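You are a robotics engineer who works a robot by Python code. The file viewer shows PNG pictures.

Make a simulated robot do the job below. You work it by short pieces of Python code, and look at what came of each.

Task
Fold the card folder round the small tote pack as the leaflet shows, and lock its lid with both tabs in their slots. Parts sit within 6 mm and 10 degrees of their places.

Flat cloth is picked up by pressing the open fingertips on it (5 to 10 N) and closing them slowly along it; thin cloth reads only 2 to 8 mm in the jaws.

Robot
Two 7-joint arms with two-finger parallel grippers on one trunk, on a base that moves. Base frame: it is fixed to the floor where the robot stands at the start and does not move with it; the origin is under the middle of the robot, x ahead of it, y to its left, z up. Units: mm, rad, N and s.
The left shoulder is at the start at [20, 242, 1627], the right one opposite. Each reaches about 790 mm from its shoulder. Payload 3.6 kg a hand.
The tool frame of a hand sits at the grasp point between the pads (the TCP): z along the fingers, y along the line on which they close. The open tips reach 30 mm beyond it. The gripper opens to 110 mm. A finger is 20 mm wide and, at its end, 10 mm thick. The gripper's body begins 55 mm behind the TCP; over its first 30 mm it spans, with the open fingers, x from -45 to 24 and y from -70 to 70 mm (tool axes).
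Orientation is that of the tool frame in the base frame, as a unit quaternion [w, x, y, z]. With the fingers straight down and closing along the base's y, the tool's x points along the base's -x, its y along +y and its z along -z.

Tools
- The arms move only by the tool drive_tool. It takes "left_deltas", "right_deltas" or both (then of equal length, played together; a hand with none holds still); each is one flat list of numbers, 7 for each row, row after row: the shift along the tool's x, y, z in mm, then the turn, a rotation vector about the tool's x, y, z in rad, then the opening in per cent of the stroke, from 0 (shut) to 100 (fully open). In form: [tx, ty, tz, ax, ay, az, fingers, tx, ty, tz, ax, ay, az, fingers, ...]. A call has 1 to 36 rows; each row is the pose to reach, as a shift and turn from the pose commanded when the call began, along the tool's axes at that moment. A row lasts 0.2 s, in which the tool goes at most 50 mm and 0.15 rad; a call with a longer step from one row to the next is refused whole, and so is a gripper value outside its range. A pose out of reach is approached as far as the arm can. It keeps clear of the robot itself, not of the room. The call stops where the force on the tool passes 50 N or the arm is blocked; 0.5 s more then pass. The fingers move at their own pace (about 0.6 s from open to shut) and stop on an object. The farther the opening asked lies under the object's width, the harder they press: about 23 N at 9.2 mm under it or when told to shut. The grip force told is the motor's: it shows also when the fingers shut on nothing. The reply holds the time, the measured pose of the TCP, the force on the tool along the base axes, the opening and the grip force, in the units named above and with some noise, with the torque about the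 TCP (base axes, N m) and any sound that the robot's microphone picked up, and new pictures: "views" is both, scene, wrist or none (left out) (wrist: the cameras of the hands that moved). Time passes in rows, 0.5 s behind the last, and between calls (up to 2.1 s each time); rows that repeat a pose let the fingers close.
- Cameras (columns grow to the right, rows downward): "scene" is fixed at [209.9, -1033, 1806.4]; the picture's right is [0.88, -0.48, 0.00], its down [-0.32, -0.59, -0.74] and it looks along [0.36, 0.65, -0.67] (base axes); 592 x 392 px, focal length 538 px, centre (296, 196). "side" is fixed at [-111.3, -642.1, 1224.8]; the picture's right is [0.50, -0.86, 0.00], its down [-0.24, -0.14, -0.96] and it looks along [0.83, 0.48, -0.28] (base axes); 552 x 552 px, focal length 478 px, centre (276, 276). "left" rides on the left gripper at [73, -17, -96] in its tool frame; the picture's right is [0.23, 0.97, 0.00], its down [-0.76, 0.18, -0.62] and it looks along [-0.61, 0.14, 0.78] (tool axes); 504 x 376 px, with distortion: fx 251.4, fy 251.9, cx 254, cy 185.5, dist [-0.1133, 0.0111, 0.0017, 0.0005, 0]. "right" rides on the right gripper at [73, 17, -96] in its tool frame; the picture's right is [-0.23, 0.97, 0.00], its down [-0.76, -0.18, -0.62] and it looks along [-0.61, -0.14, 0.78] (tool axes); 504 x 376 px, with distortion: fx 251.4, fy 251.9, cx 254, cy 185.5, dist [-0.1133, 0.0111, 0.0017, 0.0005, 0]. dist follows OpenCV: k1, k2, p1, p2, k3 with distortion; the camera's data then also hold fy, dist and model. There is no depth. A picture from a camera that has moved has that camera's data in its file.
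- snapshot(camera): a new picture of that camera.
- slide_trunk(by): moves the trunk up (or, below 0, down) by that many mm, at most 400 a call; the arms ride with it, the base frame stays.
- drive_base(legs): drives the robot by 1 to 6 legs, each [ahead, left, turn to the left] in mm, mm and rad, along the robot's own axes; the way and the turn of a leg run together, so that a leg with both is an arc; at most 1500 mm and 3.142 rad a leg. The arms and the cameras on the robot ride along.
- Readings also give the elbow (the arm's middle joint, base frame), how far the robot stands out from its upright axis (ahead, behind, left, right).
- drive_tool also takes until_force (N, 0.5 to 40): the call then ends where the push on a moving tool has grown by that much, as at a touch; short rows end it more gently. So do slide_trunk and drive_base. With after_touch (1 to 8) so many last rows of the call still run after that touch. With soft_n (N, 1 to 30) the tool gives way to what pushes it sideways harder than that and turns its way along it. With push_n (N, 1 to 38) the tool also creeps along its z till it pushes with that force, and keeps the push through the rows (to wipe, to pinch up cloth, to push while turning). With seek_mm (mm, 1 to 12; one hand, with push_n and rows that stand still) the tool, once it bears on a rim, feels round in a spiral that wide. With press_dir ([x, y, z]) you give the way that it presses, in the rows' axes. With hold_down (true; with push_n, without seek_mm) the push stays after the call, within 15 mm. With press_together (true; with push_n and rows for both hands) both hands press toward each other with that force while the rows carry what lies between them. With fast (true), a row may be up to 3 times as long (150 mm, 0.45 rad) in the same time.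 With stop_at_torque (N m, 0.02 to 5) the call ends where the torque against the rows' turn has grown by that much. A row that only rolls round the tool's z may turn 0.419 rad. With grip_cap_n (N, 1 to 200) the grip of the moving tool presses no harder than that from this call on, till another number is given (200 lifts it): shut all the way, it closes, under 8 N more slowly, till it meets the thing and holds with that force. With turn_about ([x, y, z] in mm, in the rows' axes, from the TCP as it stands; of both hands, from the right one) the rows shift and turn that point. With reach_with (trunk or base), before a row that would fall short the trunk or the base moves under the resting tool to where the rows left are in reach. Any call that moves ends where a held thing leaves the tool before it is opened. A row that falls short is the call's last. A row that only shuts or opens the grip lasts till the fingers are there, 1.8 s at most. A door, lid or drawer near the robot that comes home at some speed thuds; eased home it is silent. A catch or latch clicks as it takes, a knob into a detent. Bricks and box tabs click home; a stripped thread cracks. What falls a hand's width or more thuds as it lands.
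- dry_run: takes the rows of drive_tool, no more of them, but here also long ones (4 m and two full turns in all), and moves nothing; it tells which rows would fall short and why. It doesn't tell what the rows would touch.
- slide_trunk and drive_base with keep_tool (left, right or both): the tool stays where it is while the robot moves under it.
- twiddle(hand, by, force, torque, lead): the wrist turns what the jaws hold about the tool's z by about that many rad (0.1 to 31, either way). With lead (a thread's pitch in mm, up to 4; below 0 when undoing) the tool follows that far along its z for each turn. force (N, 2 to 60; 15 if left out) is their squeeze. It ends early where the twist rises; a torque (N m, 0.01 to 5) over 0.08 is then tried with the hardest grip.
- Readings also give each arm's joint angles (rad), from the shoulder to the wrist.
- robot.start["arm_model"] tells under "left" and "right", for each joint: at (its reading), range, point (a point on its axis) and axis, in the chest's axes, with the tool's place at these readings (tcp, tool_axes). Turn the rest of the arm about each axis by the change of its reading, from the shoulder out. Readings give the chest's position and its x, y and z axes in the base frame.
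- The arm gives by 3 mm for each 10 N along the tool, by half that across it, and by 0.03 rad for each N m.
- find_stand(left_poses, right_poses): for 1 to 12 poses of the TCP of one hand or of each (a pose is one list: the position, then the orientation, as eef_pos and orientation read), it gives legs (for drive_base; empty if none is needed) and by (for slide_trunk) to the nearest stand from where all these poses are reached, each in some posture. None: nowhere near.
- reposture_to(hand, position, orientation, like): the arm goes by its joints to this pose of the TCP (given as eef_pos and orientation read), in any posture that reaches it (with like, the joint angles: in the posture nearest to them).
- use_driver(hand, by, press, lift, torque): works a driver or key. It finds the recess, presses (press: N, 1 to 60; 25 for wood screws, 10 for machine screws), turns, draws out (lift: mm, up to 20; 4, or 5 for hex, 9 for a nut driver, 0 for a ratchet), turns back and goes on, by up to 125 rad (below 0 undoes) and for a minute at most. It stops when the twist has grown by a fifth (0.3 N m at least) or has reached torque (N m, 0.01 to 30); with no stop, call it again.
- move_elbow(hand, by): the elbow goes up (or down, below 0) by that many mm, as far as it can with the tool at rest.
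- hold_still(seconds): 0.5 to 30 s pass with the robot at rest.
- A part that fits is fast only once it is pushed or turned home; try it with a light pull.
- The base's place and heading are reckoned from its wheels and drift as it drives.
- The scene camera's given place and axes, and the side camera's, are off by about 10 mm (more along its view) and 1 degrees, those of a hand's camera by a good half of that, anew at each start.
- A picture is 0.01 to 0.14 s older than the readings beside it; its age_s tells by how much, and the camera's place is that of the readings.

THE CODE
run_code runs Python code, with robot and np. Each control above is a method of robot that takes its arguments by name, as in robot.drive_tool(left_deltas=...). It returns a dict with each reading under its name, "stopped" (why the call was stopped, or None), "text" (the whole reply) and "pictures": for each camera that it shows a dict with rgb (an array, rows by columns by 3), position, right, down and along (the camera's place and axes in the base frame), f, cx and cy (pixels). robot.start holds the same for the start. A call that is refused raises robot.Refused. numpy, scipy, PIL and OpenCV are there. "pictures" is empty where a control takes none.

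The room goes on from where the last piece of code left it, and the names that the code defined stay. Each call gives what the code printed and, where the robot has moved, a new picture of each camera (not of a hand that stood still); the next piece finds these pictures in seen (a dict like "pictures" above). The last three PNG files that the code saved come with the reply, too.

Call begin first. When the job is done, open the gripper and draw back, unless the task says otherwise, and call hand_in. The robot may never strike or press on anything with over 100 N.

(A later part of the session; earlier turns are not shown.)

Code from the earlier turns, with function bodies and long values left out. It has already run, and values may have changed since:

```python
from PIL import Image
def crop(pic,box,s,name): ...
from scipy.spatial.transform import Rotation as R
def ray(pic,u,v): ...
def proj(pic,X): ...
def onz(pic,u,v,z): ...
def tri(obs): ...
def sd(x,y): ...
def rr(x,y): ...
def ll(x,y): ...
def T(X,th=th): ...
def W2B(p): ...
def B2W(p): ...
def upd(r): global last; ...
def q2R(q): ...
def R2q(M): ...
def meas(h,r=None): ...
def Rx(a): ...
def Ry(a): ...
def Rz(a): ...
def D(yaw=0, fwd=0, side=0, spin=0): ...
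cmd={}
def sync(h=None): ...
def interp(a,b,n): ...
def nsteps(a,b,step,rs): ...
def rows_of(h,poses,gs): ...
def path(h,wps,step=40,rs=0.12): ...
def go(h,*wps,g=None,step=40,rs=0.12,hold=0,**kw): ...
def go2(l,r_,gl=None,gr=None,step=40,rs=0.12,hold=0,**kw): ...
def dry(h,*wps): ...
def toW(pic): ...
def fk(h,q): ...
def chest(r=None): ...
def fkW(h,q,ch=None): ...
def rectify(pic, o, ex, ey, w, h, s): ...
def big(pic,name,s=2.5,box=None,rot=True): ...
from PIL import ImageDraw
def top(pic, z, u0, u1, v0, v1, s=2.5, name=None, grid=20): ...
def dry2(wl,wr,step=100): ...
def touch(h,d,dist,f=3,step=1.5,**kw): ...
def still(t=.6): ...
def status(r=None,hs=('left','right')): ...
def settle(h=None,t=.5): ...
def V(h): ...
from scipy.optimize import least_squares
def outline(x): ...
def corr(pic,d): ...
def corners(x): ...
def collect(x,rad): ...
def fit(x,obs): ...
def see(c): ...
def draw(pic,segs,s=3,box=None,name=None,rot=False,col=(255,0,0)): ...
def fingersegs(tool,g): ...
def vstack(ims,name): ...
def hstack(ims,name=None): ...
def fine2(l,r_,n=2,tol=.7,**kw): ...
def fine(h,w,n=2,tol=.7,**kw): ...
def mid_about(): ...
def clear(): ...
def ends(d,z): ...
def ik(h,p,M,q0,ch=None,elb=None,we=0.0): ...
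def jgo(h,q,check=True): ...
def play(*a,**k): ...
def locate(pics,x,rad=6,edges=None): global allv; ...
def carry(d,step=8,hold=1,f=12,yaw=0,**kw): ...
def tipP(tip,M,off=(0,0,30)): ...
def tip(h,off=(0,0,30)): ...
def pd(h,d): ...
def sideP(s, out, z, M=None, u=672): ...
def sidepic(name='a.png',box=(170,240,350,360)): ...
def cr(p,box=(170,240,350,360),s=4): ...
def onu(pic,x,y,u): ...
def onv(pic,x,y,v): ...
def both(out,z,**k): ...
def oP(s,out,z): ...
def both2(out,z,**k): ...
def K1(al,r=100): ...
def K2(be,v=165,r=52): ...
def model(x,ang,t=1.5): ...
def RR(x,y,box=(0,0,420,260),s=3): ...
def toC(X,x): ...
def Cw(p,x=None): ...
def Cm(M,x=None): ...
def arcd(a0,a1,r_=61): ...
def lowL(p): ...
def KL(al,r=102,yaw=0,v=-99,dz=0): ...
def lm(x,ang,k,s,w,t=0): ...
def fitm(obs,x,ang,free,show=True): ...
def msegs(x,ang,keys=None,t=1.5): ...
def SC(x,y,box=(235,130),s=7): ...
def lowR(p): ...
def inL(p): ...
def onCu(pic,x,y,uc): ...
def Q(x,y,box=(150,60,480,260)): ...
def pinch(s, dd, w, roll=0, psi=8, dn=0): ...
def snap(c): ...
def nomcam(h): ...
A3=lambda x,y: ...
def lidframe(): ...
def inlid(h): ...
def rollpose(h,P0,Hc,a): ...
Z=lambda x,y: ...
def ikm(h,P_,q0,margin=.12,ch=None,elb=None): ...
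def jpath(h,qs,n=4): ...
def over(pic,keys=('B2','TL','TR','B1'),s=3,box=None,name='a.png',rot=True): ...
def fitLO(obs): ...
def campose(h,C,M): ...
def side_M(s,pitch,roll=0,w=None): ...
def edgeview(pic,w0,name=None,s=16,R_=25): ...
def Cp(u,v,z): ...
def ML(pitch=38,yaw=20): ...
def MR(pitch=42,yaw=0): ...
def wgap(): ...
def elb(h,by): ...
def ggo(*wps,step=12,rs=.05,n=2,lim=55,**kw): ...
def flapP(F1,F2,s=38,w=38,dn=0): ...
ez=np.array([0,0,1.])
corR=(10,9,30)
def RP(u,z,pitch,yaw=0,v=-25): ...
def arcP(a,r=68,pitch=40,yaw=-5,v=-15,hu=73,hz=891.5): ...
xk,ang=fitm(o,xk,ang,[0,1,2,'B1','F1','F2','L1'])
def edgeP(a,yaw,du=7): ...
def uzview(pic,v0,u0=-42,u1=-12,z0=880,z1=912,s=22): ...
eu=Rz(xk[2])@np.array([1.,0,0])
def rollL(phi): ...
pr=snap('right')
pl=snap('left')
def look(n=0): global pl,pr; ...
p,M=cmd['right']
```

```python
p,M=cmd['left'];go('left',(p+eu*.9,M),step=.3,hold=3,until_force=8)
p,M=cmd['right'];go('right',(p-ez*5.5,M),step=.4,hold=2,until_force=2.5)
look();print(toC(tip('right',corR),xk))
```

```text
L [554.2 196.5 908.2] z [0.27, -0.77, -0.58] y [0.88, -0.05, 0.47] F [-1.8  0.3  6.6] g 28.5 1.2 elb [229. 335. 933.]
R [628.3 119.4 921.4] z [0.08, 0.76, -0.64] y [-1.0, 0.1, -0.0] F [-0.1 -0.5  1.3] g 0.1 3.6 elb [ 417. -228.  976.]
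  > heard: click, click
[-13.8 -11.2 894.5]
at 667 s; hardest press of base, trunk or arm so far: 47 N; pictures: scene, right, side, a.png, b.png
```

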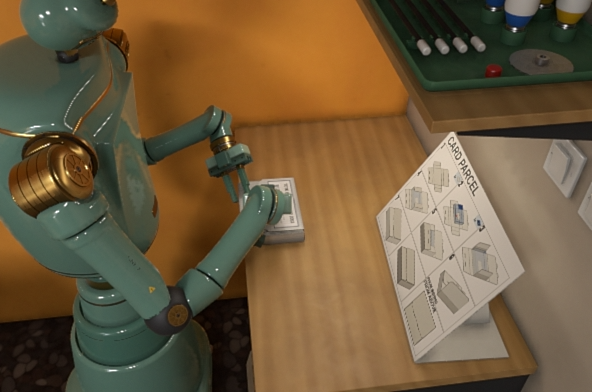

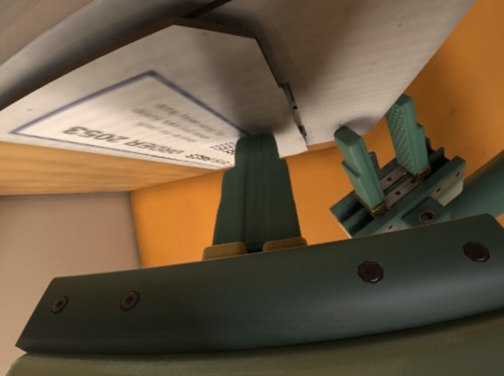

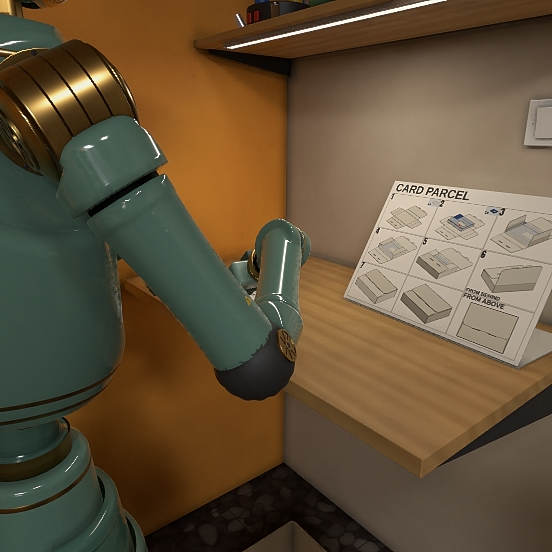

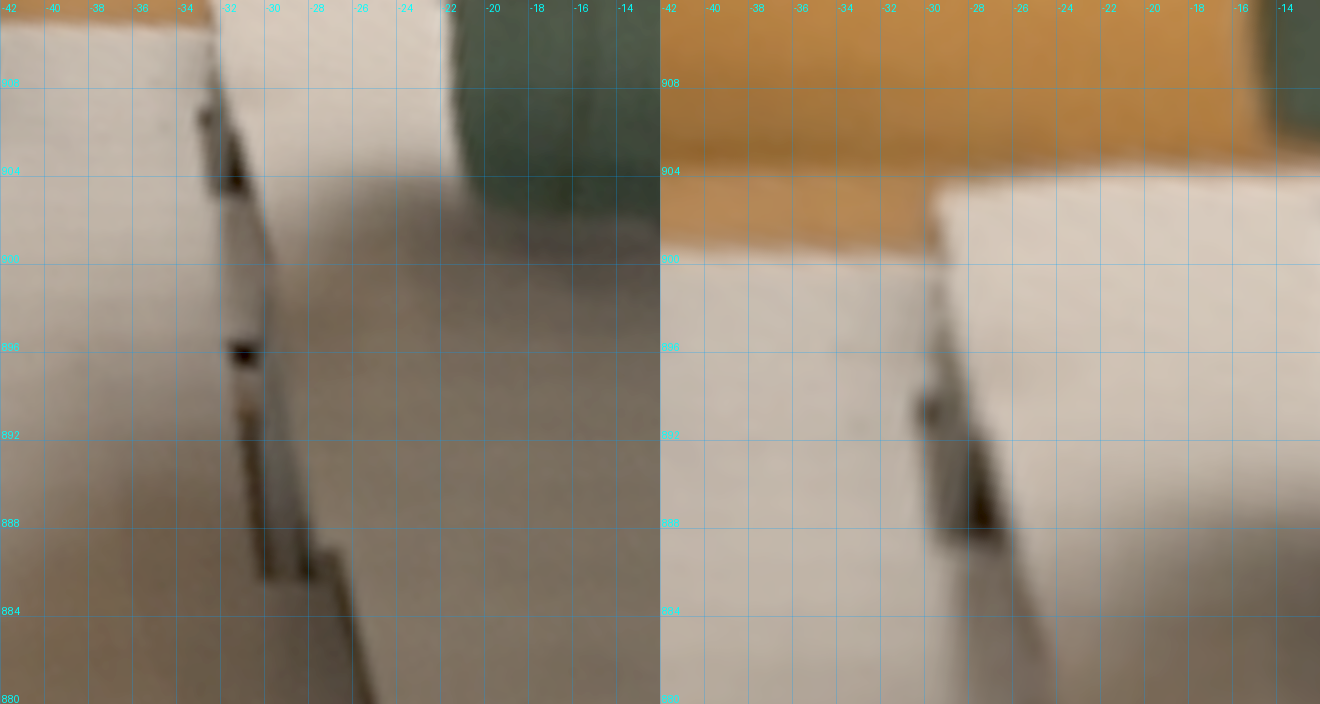

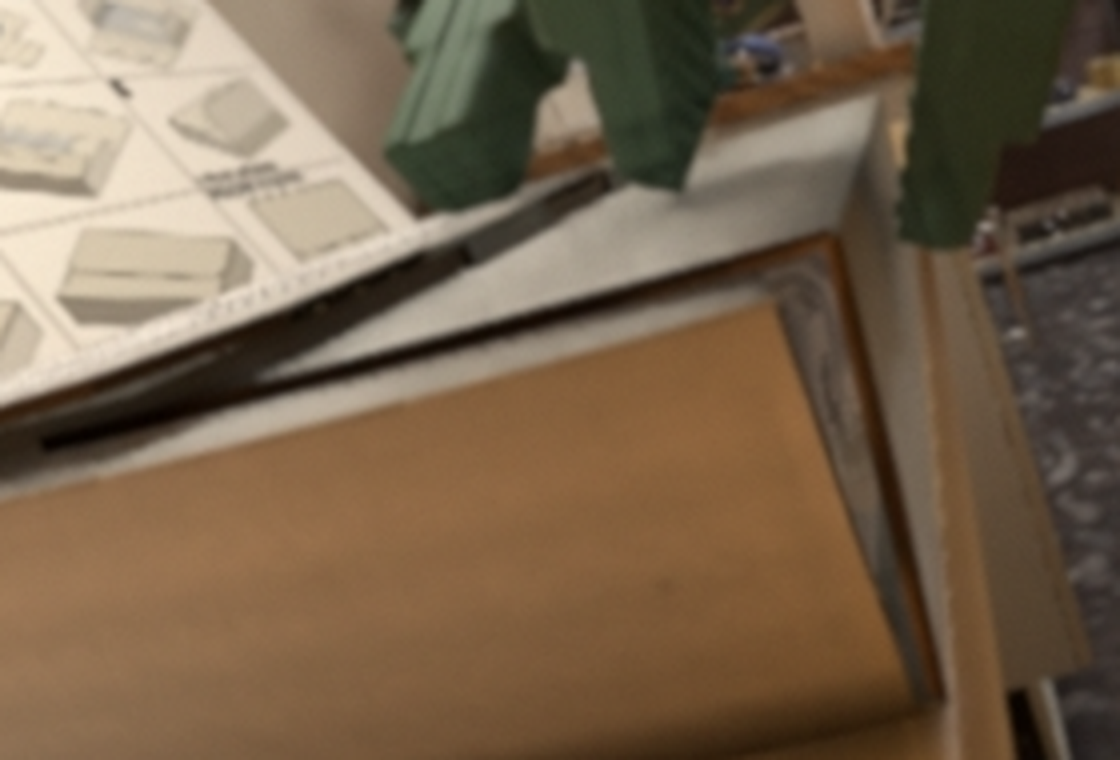

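```python
p,M=cmd['right'];go('right',(p-ez*5,M),step=.4,hold=2,until_force=4);print(toC(tip('right',corR),xk))
look();big(pl,'c.png',4,(180,10,460,200))
upd(robot.hold_still(seconds=2))
p,M=cmd['left'];go('left',(p+ez*5-eu*1.5,M),(p+ez*16-eu*8,M),step=1.5)
p,M=cmd['right'];go('right',(p+ez*16,M),step=1,hold=3);print(toC(tip('right',corR),xk))
pr=snap('right');pl=snap('left');big(pr,'a.png',2.5);big(pl,'b.png',2.5)
```

```text
R [631.  119.2 921.2] z [0.08, 0.76, -0.64] y [-1.0, 0.1, -0.0] F [0.5 0.4 2. ] g 0.1 3.5 elb [ 418. -229.  980.]
STOPPED stopped in row 6 (right hand): the force on the tool changed by as much as 
[-11.1 -11.5 894.3]
L [546.7 195.5 923.4] z [0.27, -0.77, -0.58] y [0.88, -0.05, 0.47] F [-0.2 -0.1  0.3] g 27.7 0.0 elb [223. 346. 931.]
R [630.2 118.3 937.6] z [0.08, 0.76, -0.64] y [-1.0, 0.1, -0.0] F [-0.6 -0.2 -0.6] g 0.1 3.7 elb [ 426. -233.  982.]
[-12.  -12.4 910.6]
at 677 s; hardest press of base, trunk or arm so far: 47 N; pictures: scene, right, left, side, c.png, a.png, b.png
```

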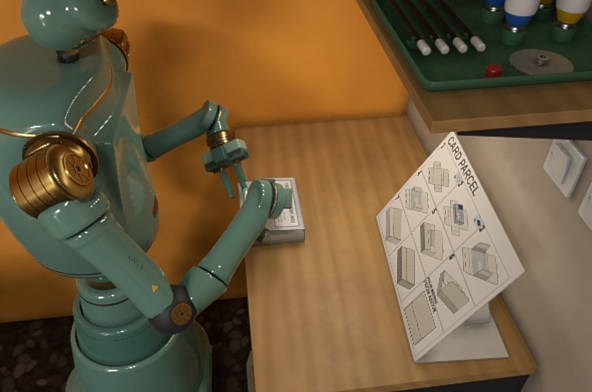

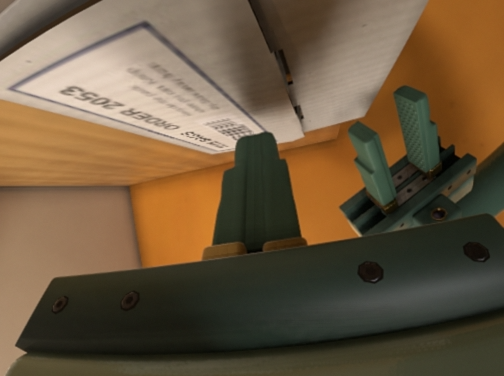

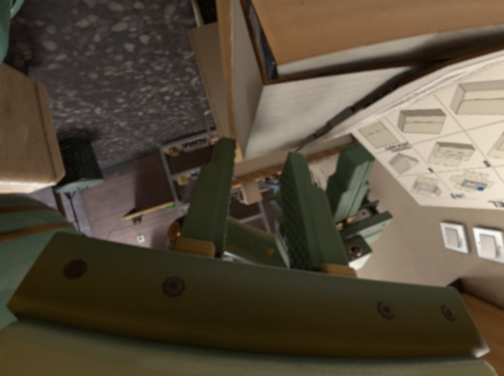

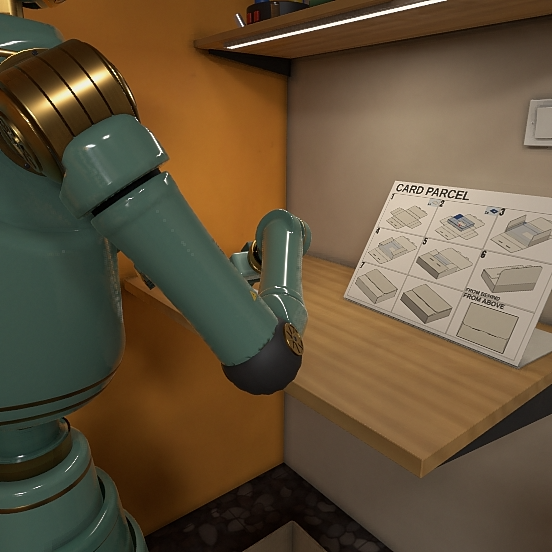

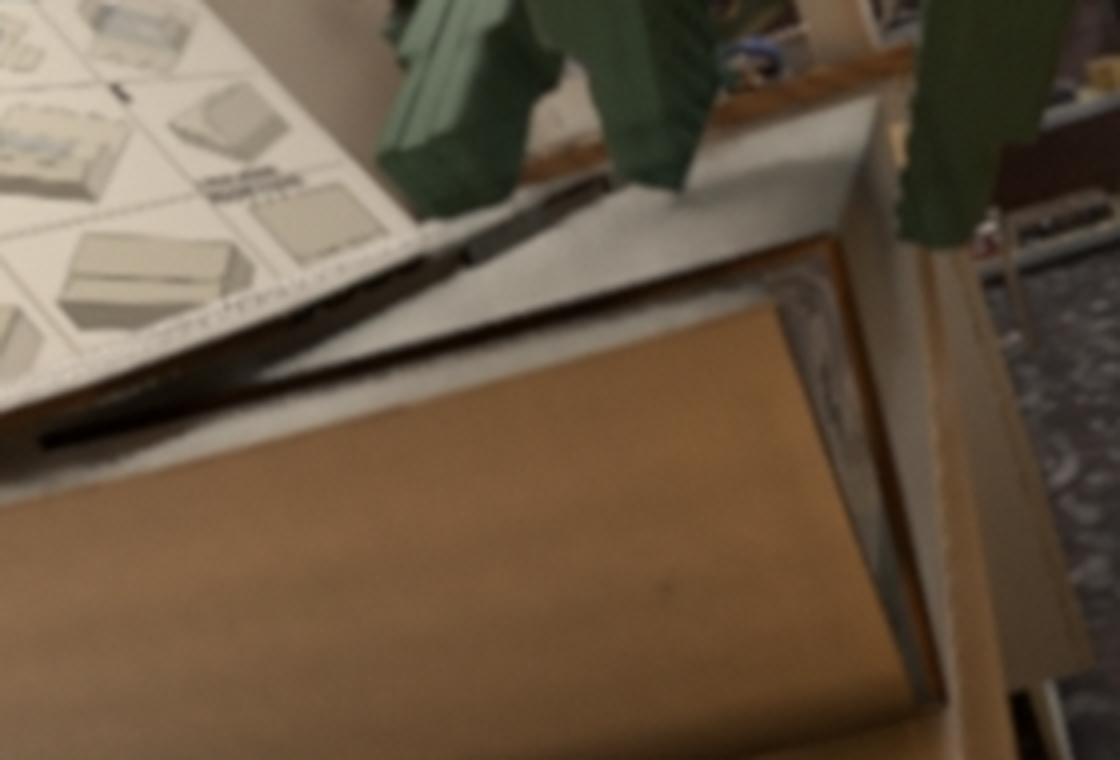

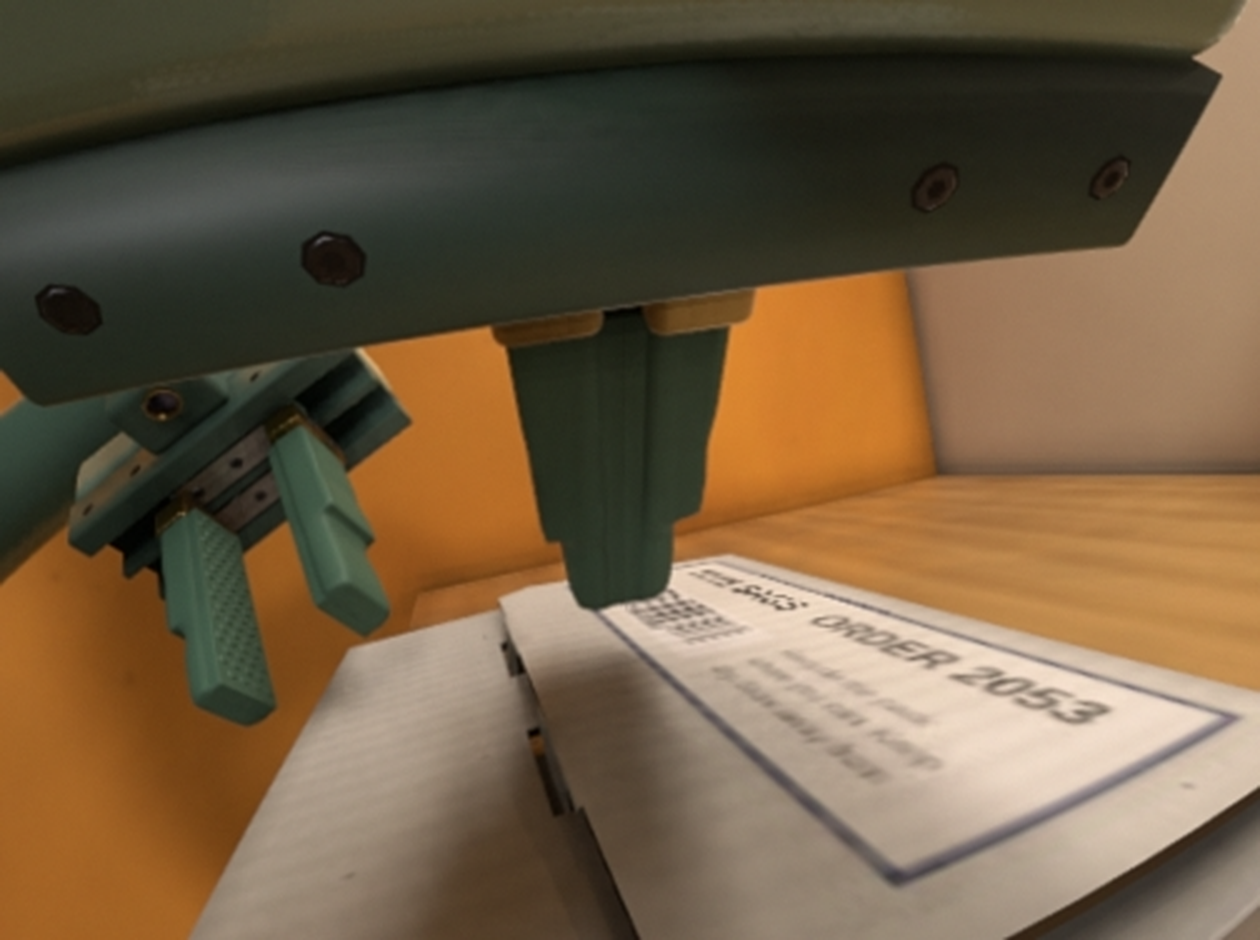

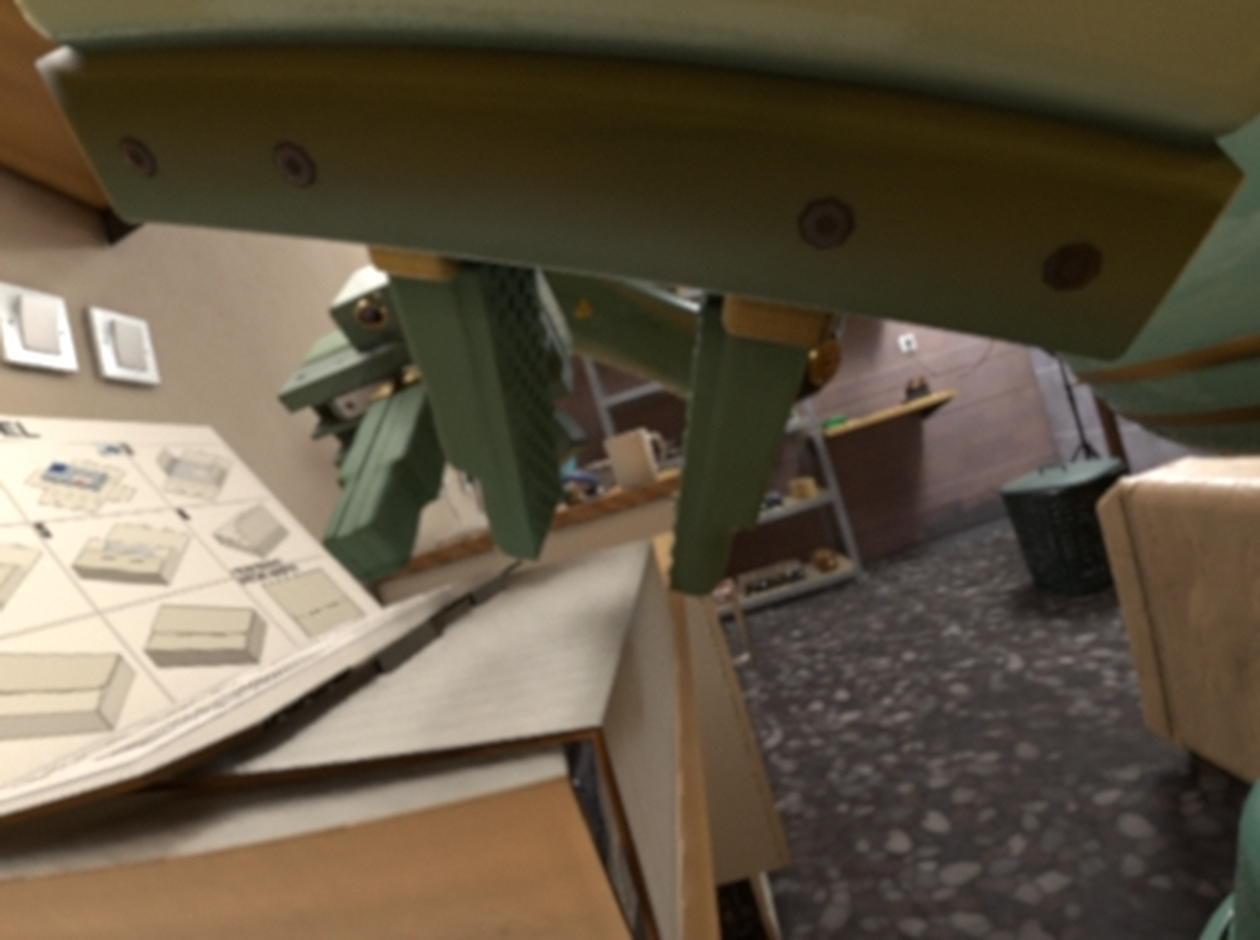

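```python
go('right',RP(-10,935,40,-5,-40),RP(5,925,34,0,-125),step=12,rs=.06)
ggo(tipP(Cp(-70,70,935),ML(36,10),(10,0,30)),tipP(Cp(-20,115,935),ML(38,5),(10,0,30)),step=12,rs=.06);clear()
settle()
pr=snap('right');pl=snap('left');big(pr,'a.png',2.5);big(pl,'b.png',2.5)
```

```text
R [655.3   3.5 950.8] z [-0.04, 0.83, -0.56] y [-1.0, -0.04, 0.0] F [ 0.7 -0.  -0.5] g 0.1 3.0 elb [ 419. -305. 1011.]
[235. 360. 932.] 160; [246. 376. 931.] 138; [253. 393. 935.] 115; [261. 407. 942.] 97; [271. 428. 940.] 77; [290. 440. 952.] 62; [306. 457. 953.] 45; elbow left -25 None [316. 373. 934.] gap 87
[332. 400. 940.] 74; 
L [605.4 280.8 964.3] z [0.1, -0.78, -0.61] y [0.99, 0.13, 0.0] F [ 0.3 -0.2  0.6] g 27.7 0.0 elb [332. 400. 940.]
left elbow rel [  82.  313. -302.] dist 324 | right elbow rel [ 169. -384. -236.] dist 420 | base [216.  89.] wall gap 74
at 689 s; hardest press of base, trunk or arm so far: 47 N; pictures: scene, right, left, side, a.png, b.png
```

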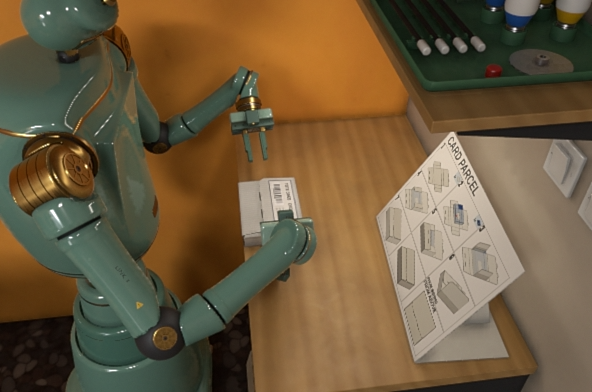

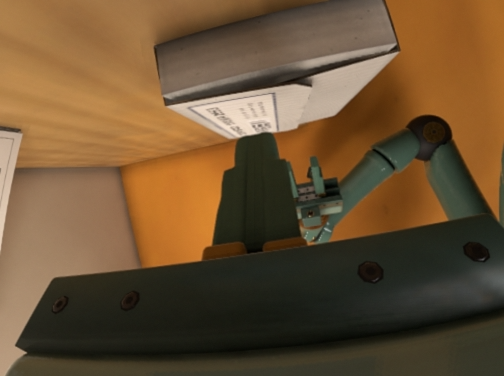

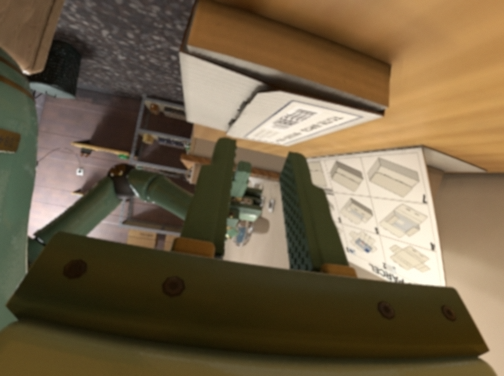

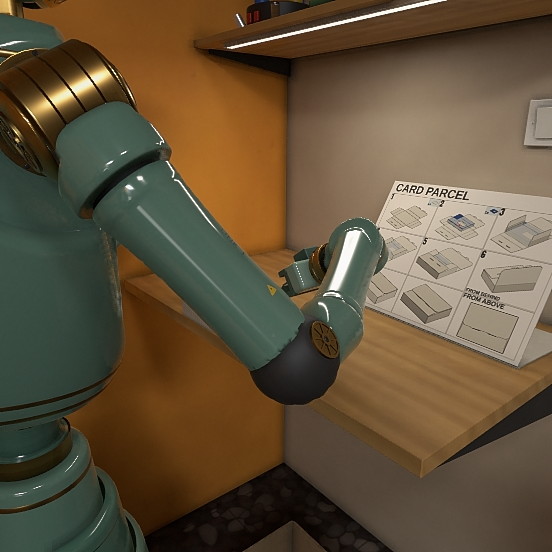

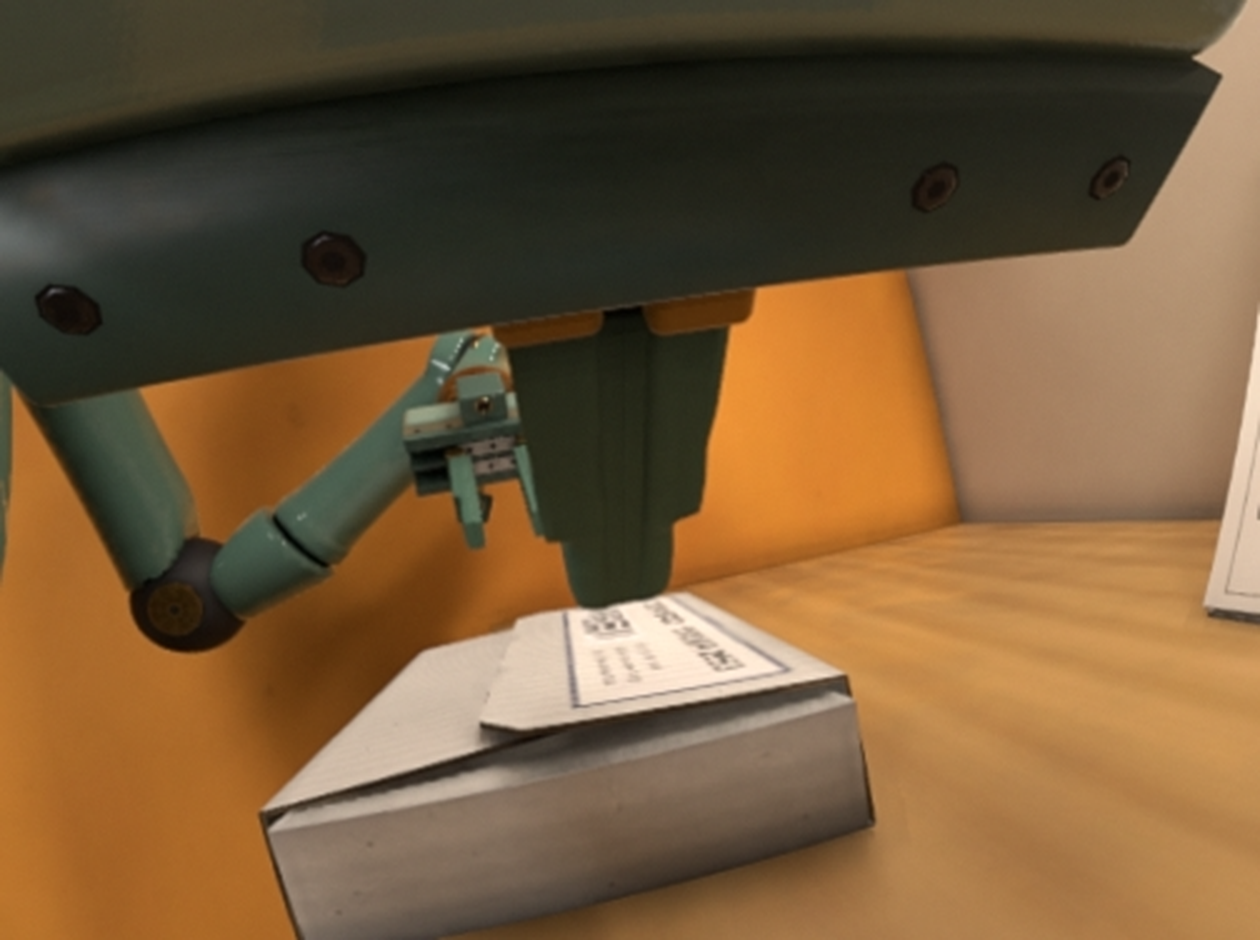

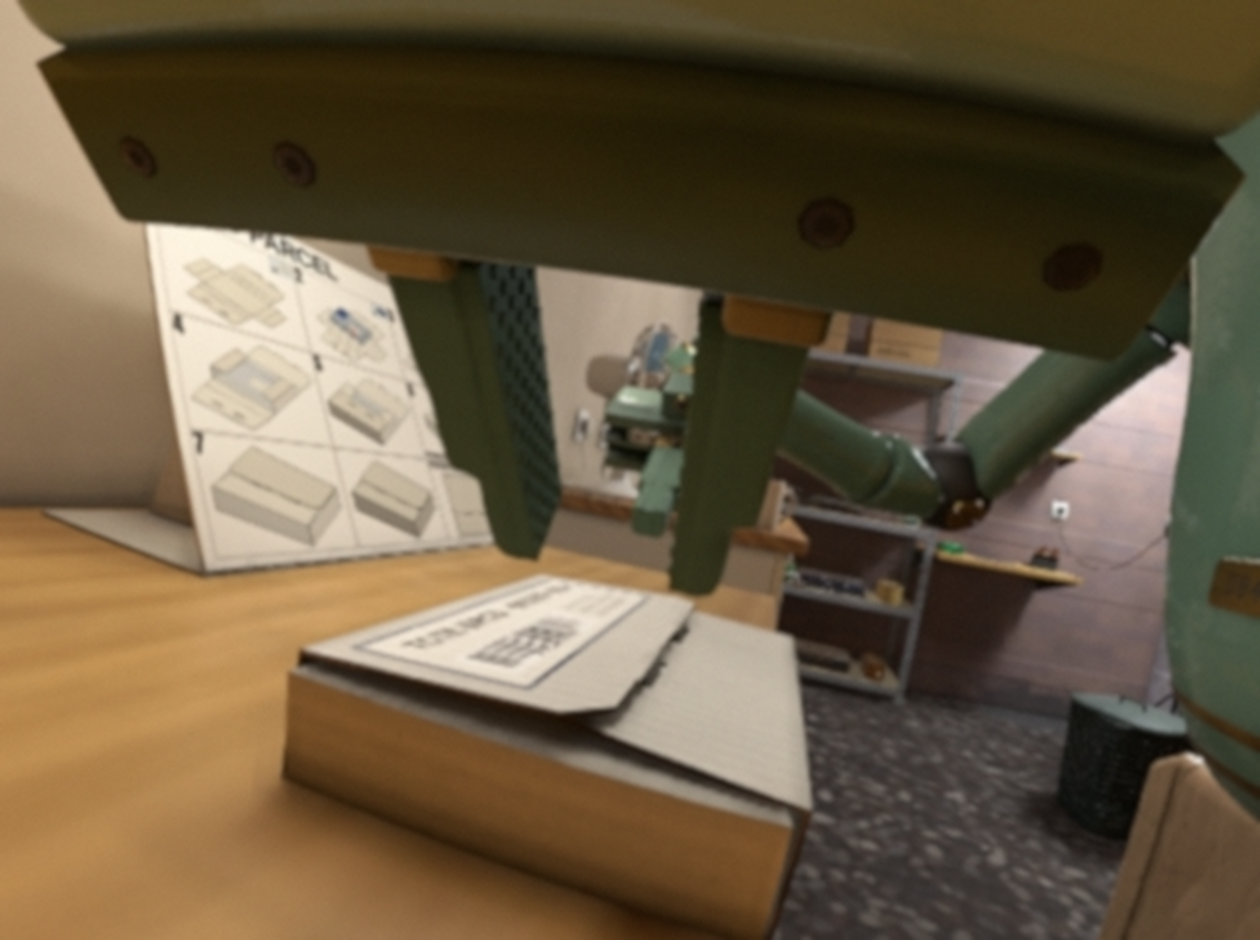

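```python
bR=(140,0,410,150);bL=(170,0,400,155);big(pr,'a.png',5,bR);big(pl,'b.png',6,bL)
```

```text
at 689 s; hardest press of base, trunk or arm so far: 47 N; pictures: a.png, b.png
```

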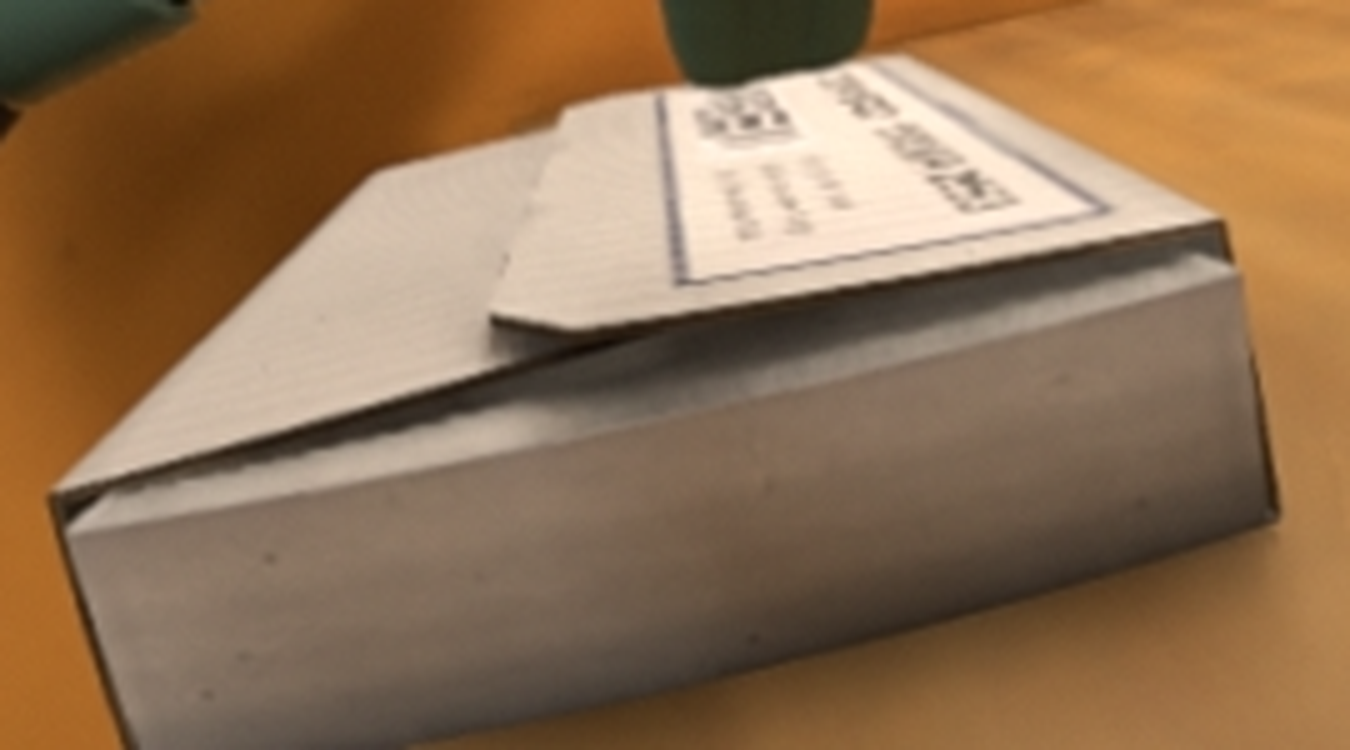

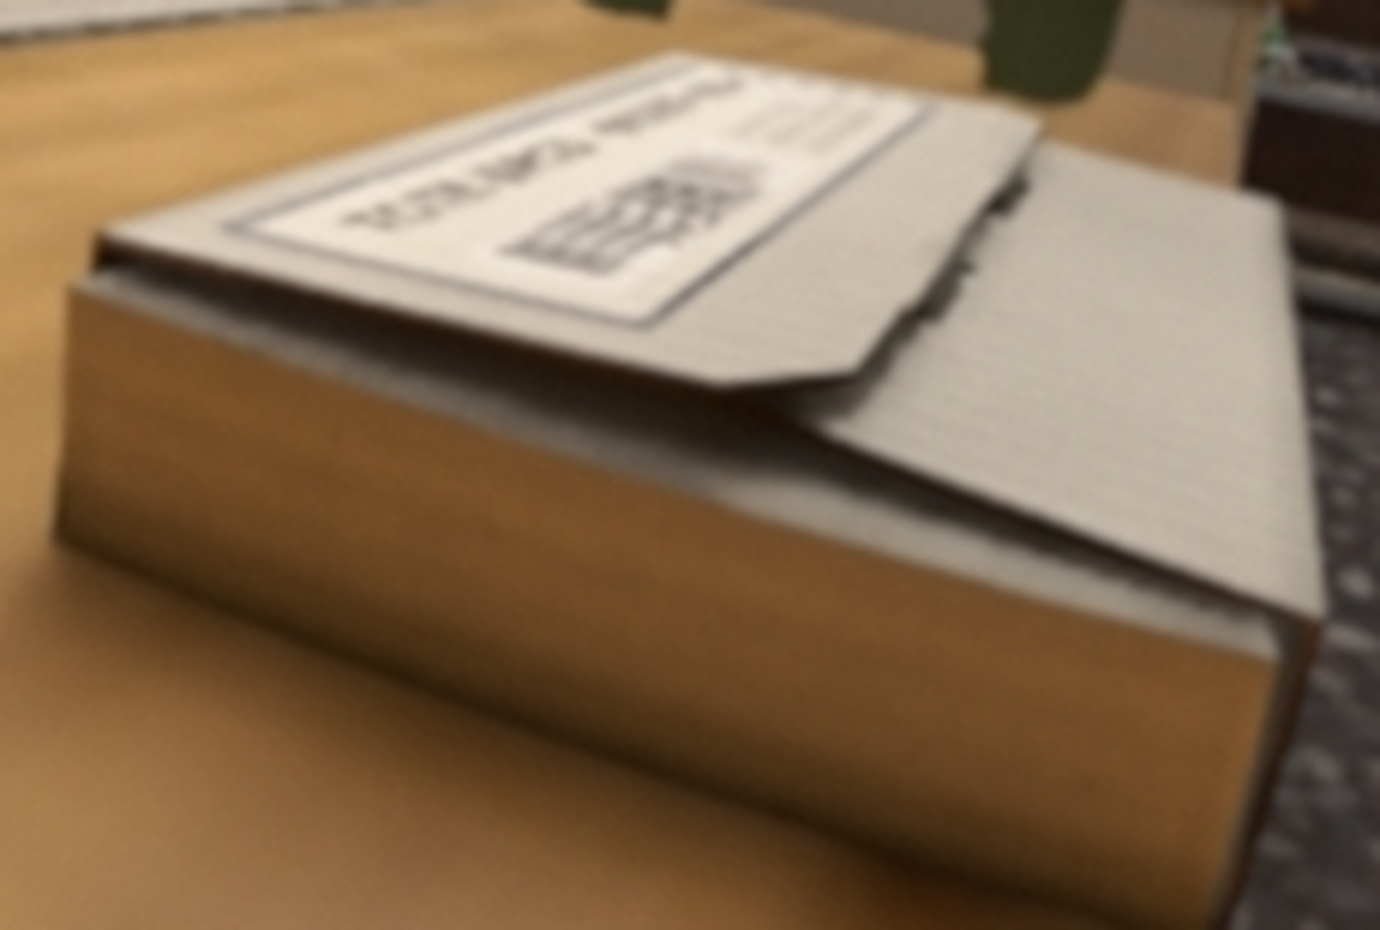

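```python
def fit2(groups,x,ang,free,reg=.3):
    def un(z):
        xx=np.array(x,float);xx[:3]=z[:3];aa=dict(ang);aa.update(zip(free,z[3:3+len(free)]));return xx,aa,z[3+len(free):].reshape(-1,6)
    def f(z):
        xx,aa,E=un(z);out=[]
        for e,obs in zip(E,groups):
            c=np.array([xx[0],xx[1],870]);Rm=R.from_rotvec(np.radians(e[3:])).as_matrix()
            out+=[proj(o[0],c+Rm@(lm(xx,aa,*o[3:])-c)+e[:3])[0]-o[1:3] for o in obs]
        return np.concatenate(out+[(E*[1,1,1,2,2,2]).ravel()*reg])
    s=least_squares(f,np.r_[x[:3],[ang[k] for k in free],np.zeros(6*len(groups))]);xx,aa,E=un(s.x)
    J=s.jac;sd=np.sqrt(np.diag(np.linalg.inv(J.T@J)))*.7
    print(xx[:3].round(1),{k:(round(float(aa[k]),1),round(float(q),1)) for k,q in zip(free,sd[3:])},E.round(1),'res',s.fun[:-6*len(groups)].round(1));return xx,aa
r_=lambda x,y:RR(x,y,bR,5);l_=lambda x,y:RR(x,y,bL,6)
oR=[(pr,*r_(490,314),'B2',96,-86.6,.75),(pr,*r_(572,331),'B2',83.6,-99,.75),(pr,*r_(1226,218),'B2',0,-99,.75),(pr,*r_(905,55),'B2',0,99,.75),(pr,*r_(565,108),'B2',96,86.6,.75),(pr,*r_(48,494),'F2',0,-99,.75),(pr,*r_(375,172),'F2',0,99,.75),(pr,*r_(1281,520),'B1',0,-99,.75),(pr,*r_(66,535),'R1',35.6,-72.5,.75),(pr,*r_(1238,270),'R1',35.6,72.5,.75)]
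oL=[(pl,*l_(856,373),'B2',96,86.6,.75),(pl,*l_(725,386),'B2',83.6,99,.75),(pl,*l_(100,230),'B2',0,99,.75),(pl,*l_(672,53),'B2',0,-99,.75),(pl,*l_(1042,122),'B2',96,-86.6,.75),(pl,*l_(1325,617),'F2',0,99,.75),(pl,*l_(1280,203),'F2',0,-99,.75),(pl,*l_(55,540),'B1',0,99,.75),(pl,*l_(70,288),'L1',35.6,72.5,.75),(pl,*l_(1277,660),'L1',35.6,-72.5,.75)]
ang.update(B1=90,B2=85,F1=88,F2=85,R1=84,L1=84,R2=90,L2=90)
xk,ang=fit2([oR,oL],xk,ang,['B1','B2','F1','R1','L1'])
def sideview(pic,v0,s=8):
    eu=Rz(xk[2])@np.array([1.,0,0]);u0,u1,z0,z1=-90,90,845,915
    im=Image.fromarray(rectify(pic,Cp(u0,v0,z1),eu,[0,0,-1],u1-u0,z1-z0,s));im=im.point(lambda x:int(255*(x/255)**.7));D_=ImageDraw.Draw(im,'RGBA')
    for k in range(u0,u1,10): D_.line([((k-u0)*s,0),((k-u0)*s,im.height)],fill=(0,160,255,70));D_.text(((k-u0)*s+2,2),str(k),fill=(0,255,255))
    for k in range(z0,z1,5): D_.line([(0,(z1-k)*s),(im.width,(z1-k)*s)],fill=(0,160,255,70));D_.text((2,(z1-k)*s-11),str(k),fill=(0,255,255))
    return im
vstack([sideview(pr,-99),sideview(pl,99)]).save('a.png')
```

```text
[631.6 142.9   1.4] {'B1': (90.3, 0.4), 'B2': (85.8, 0.4), 'F1': (87.0, 0.6), 'R1': (84.1, 1.0), 'L1': (83.7, 1.0)} [[-0.   0.3 -1.   0.4  0.  -0. ]
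 [ 0.  -0.3 -0.9 -0.2  0.   0. ]] res [ 1.  -0.1 -0.6 -0.2  0.1 -0.5 -0.2  0.1  0.3 -0.4  0.4  0.3 -0.1  0.2 -0.5  1.2 -0.4  0.1  0.  -0.6 -0.2  0.3  0.8  0.3  0.5 -0.9  0.5 -0.2 -0.5 -0.3  0.
  0.2  0.3  0.4  0.1  1.2 -0.8 -0.2 -0.6 -0.6]
Traceback (most recent call last):
  File "code137", line 24, in <module>
    vstack([sideview(pr,-99),sideview(pl,99)]).save('a.png')
    ~~~~~~^^^^^^^^^^^^^^^^^^^^^^^^^^^^^^^^^^^^
TypeError: vstack() missing 1 required positional argument: 'name'
at 689 s; hardest press of base, trunk or arm so far: 47 N; pictures: none, as the robot has not moved
```

```python
vstack([sideview(pr,-99),sideview(pl,99)],'a.png')
```

```text
at 689 s; hardest press of base, trunk or arm so far: 47 N; pictures: a.png
```

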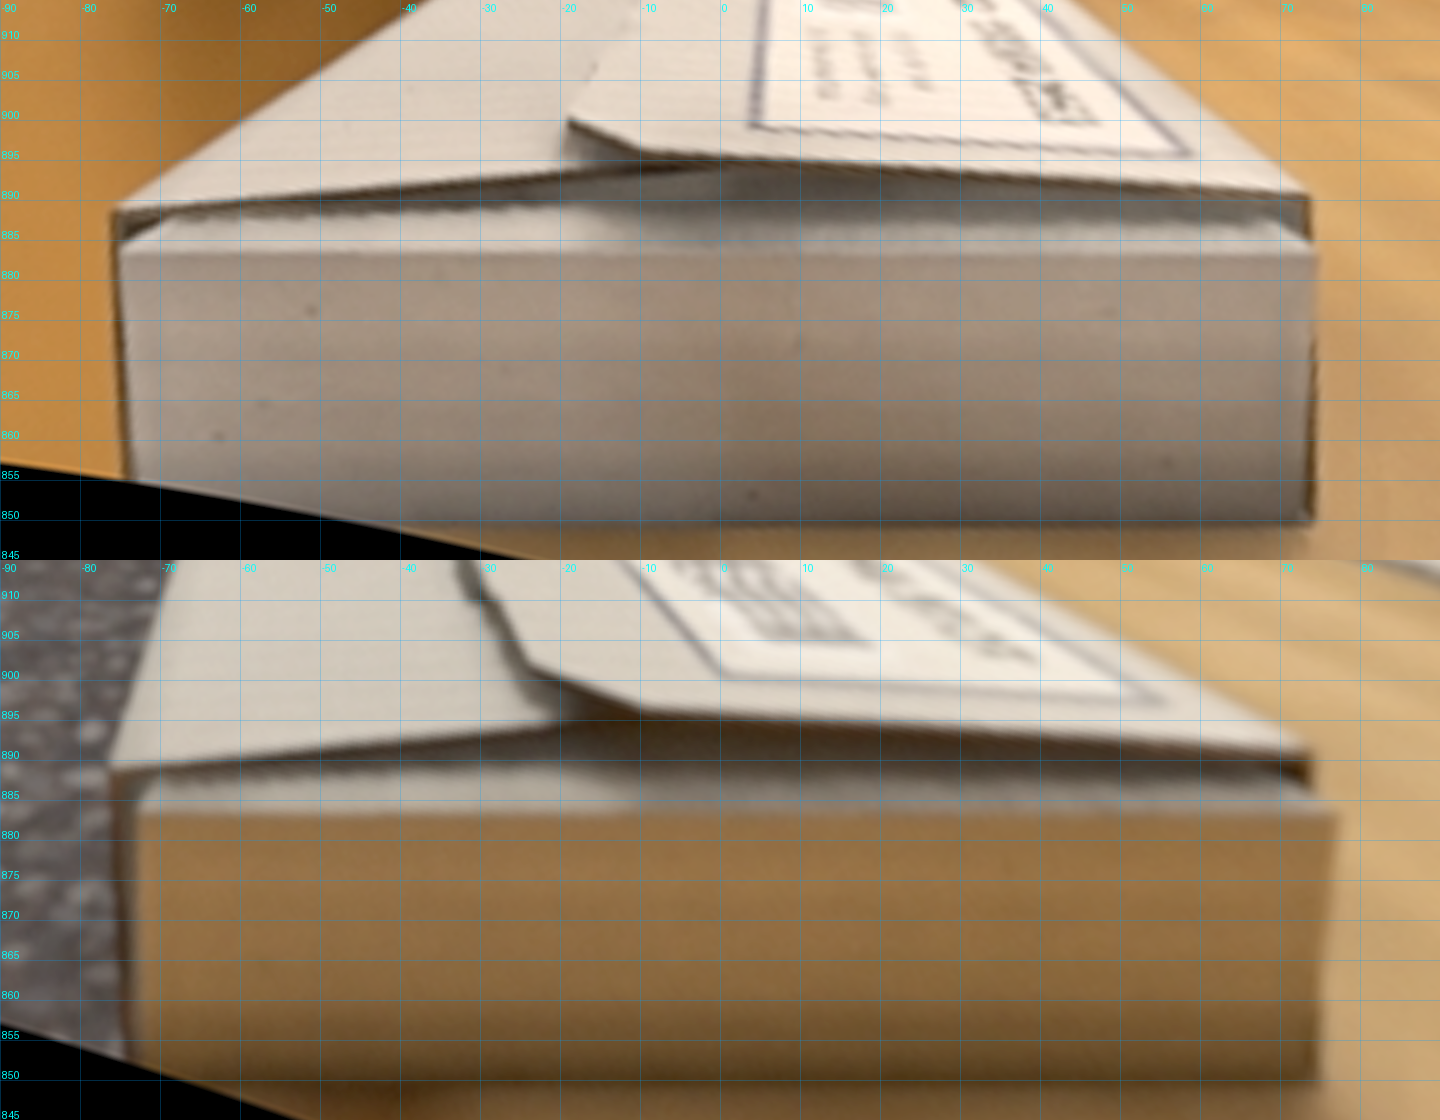

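```python
eu=Rz(xk[2])@np.array([1.,0,0]);ev=Rz(xk[2])@np.array([0,1.,0])
Pview=cmd['right'];print(toC(tip('right',corR),xk))
go('right',RP(-14,915,40,-5,-30),RP(-14,903,40,-5,0),step=12,rs=.06)
r=touch('right',[0,0,-1],14,f=6,step=.5);print(toC(tip('right',corR),xk))
p,M=cmd['right'];go('right',(p-ez*1.2,M),step=.4,hold=4);print(toC(tip('right',corR),xk))
for i in range(3):
    r=upd(robot.hold_still(seconds=10));status(hs=['right'])
pl=snap('left');sideview(pl,99).save('b.png')
go('right',RP(-14,912,40,-5,0),step=1.5);go('right',RP(-14,925,40,-5,-30),Pview,step=12,rs=.06);settle('right')
pr=snap('right');pl=snap('left');vstack([sideview(pr,-99),sideview(pl,99)],'a.png')
```

```text
[   9.8 -119.9  925.2]
R [627.1 125.5 929.4] z [0.05, 0.76, -0.64] y [-1.0, 0.07, 0.0] F [-0.2 -0.3 -0.3] g 0.1 3.7 elb [ 429. -224.  984.]
R [625.2 124.9 921.9] z [0.05, 0.77, -0.64] y [-1.0, 0.07, 0.0] F [-0.8  0.5  1.3] g 0.1 3.2 elb [ 422. -227.  979.]
STOPPED stopped in row 25 (right hand): the force on the tool changed by as much as
[-14.4  -0.5 895. ]
R [625.3 125.3 921.3] z [0.05, 0.77, -0.64] y [-1.0, 0.07, 0.0] F [0.1 0.2 2.9] g 0.1 3.9 elb [ 421. -228.  980.]
[-14.3  -0.1 894.4]
R [625.6 127.2 921.5] z [0.05, 0.77, -0.64] y [-1.0, 0.07, 0.0] F [0.  0.  3.3] g 0.1 3.5 elb [ 426. -225.  979.]
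R [624.9 126.9 920.8] z [0.05, 0.77, -0.64] y [-1.0, 0.07, 0.0] F [ 0.4 -0.1  3.8] g 0.1 3.3 elb [ 422. -225.  979.]
R [624.9 126.9 920.7] z [0.05, 0.77, -0.64] y [-1.0, 0.07, 0.0] F [0.4 0.1 2.9] g 0.1 3.3 elb [ 422. -225.  979.]
R [625.5 124.8 937.7] z [0.05, 0.77, -0.64] y [-1.0, 0.07, 0.0] F [-0.3  0.3 -0.5] g 0.1 3.3 elb [ 431. -227.  983.]
R [654.5   4.4 950.4] z [-0.04, 0.83, -0.56] y [-1.0, -0.05, -0.0] F [-0.1  0.2 -0.4] g 0.1 3.3 elb [ 419. -301. 1012.]
at 734 s; hardest press of base, trunk or arm so far: 47 N; pictures: scene, side, b.png, a.png
```

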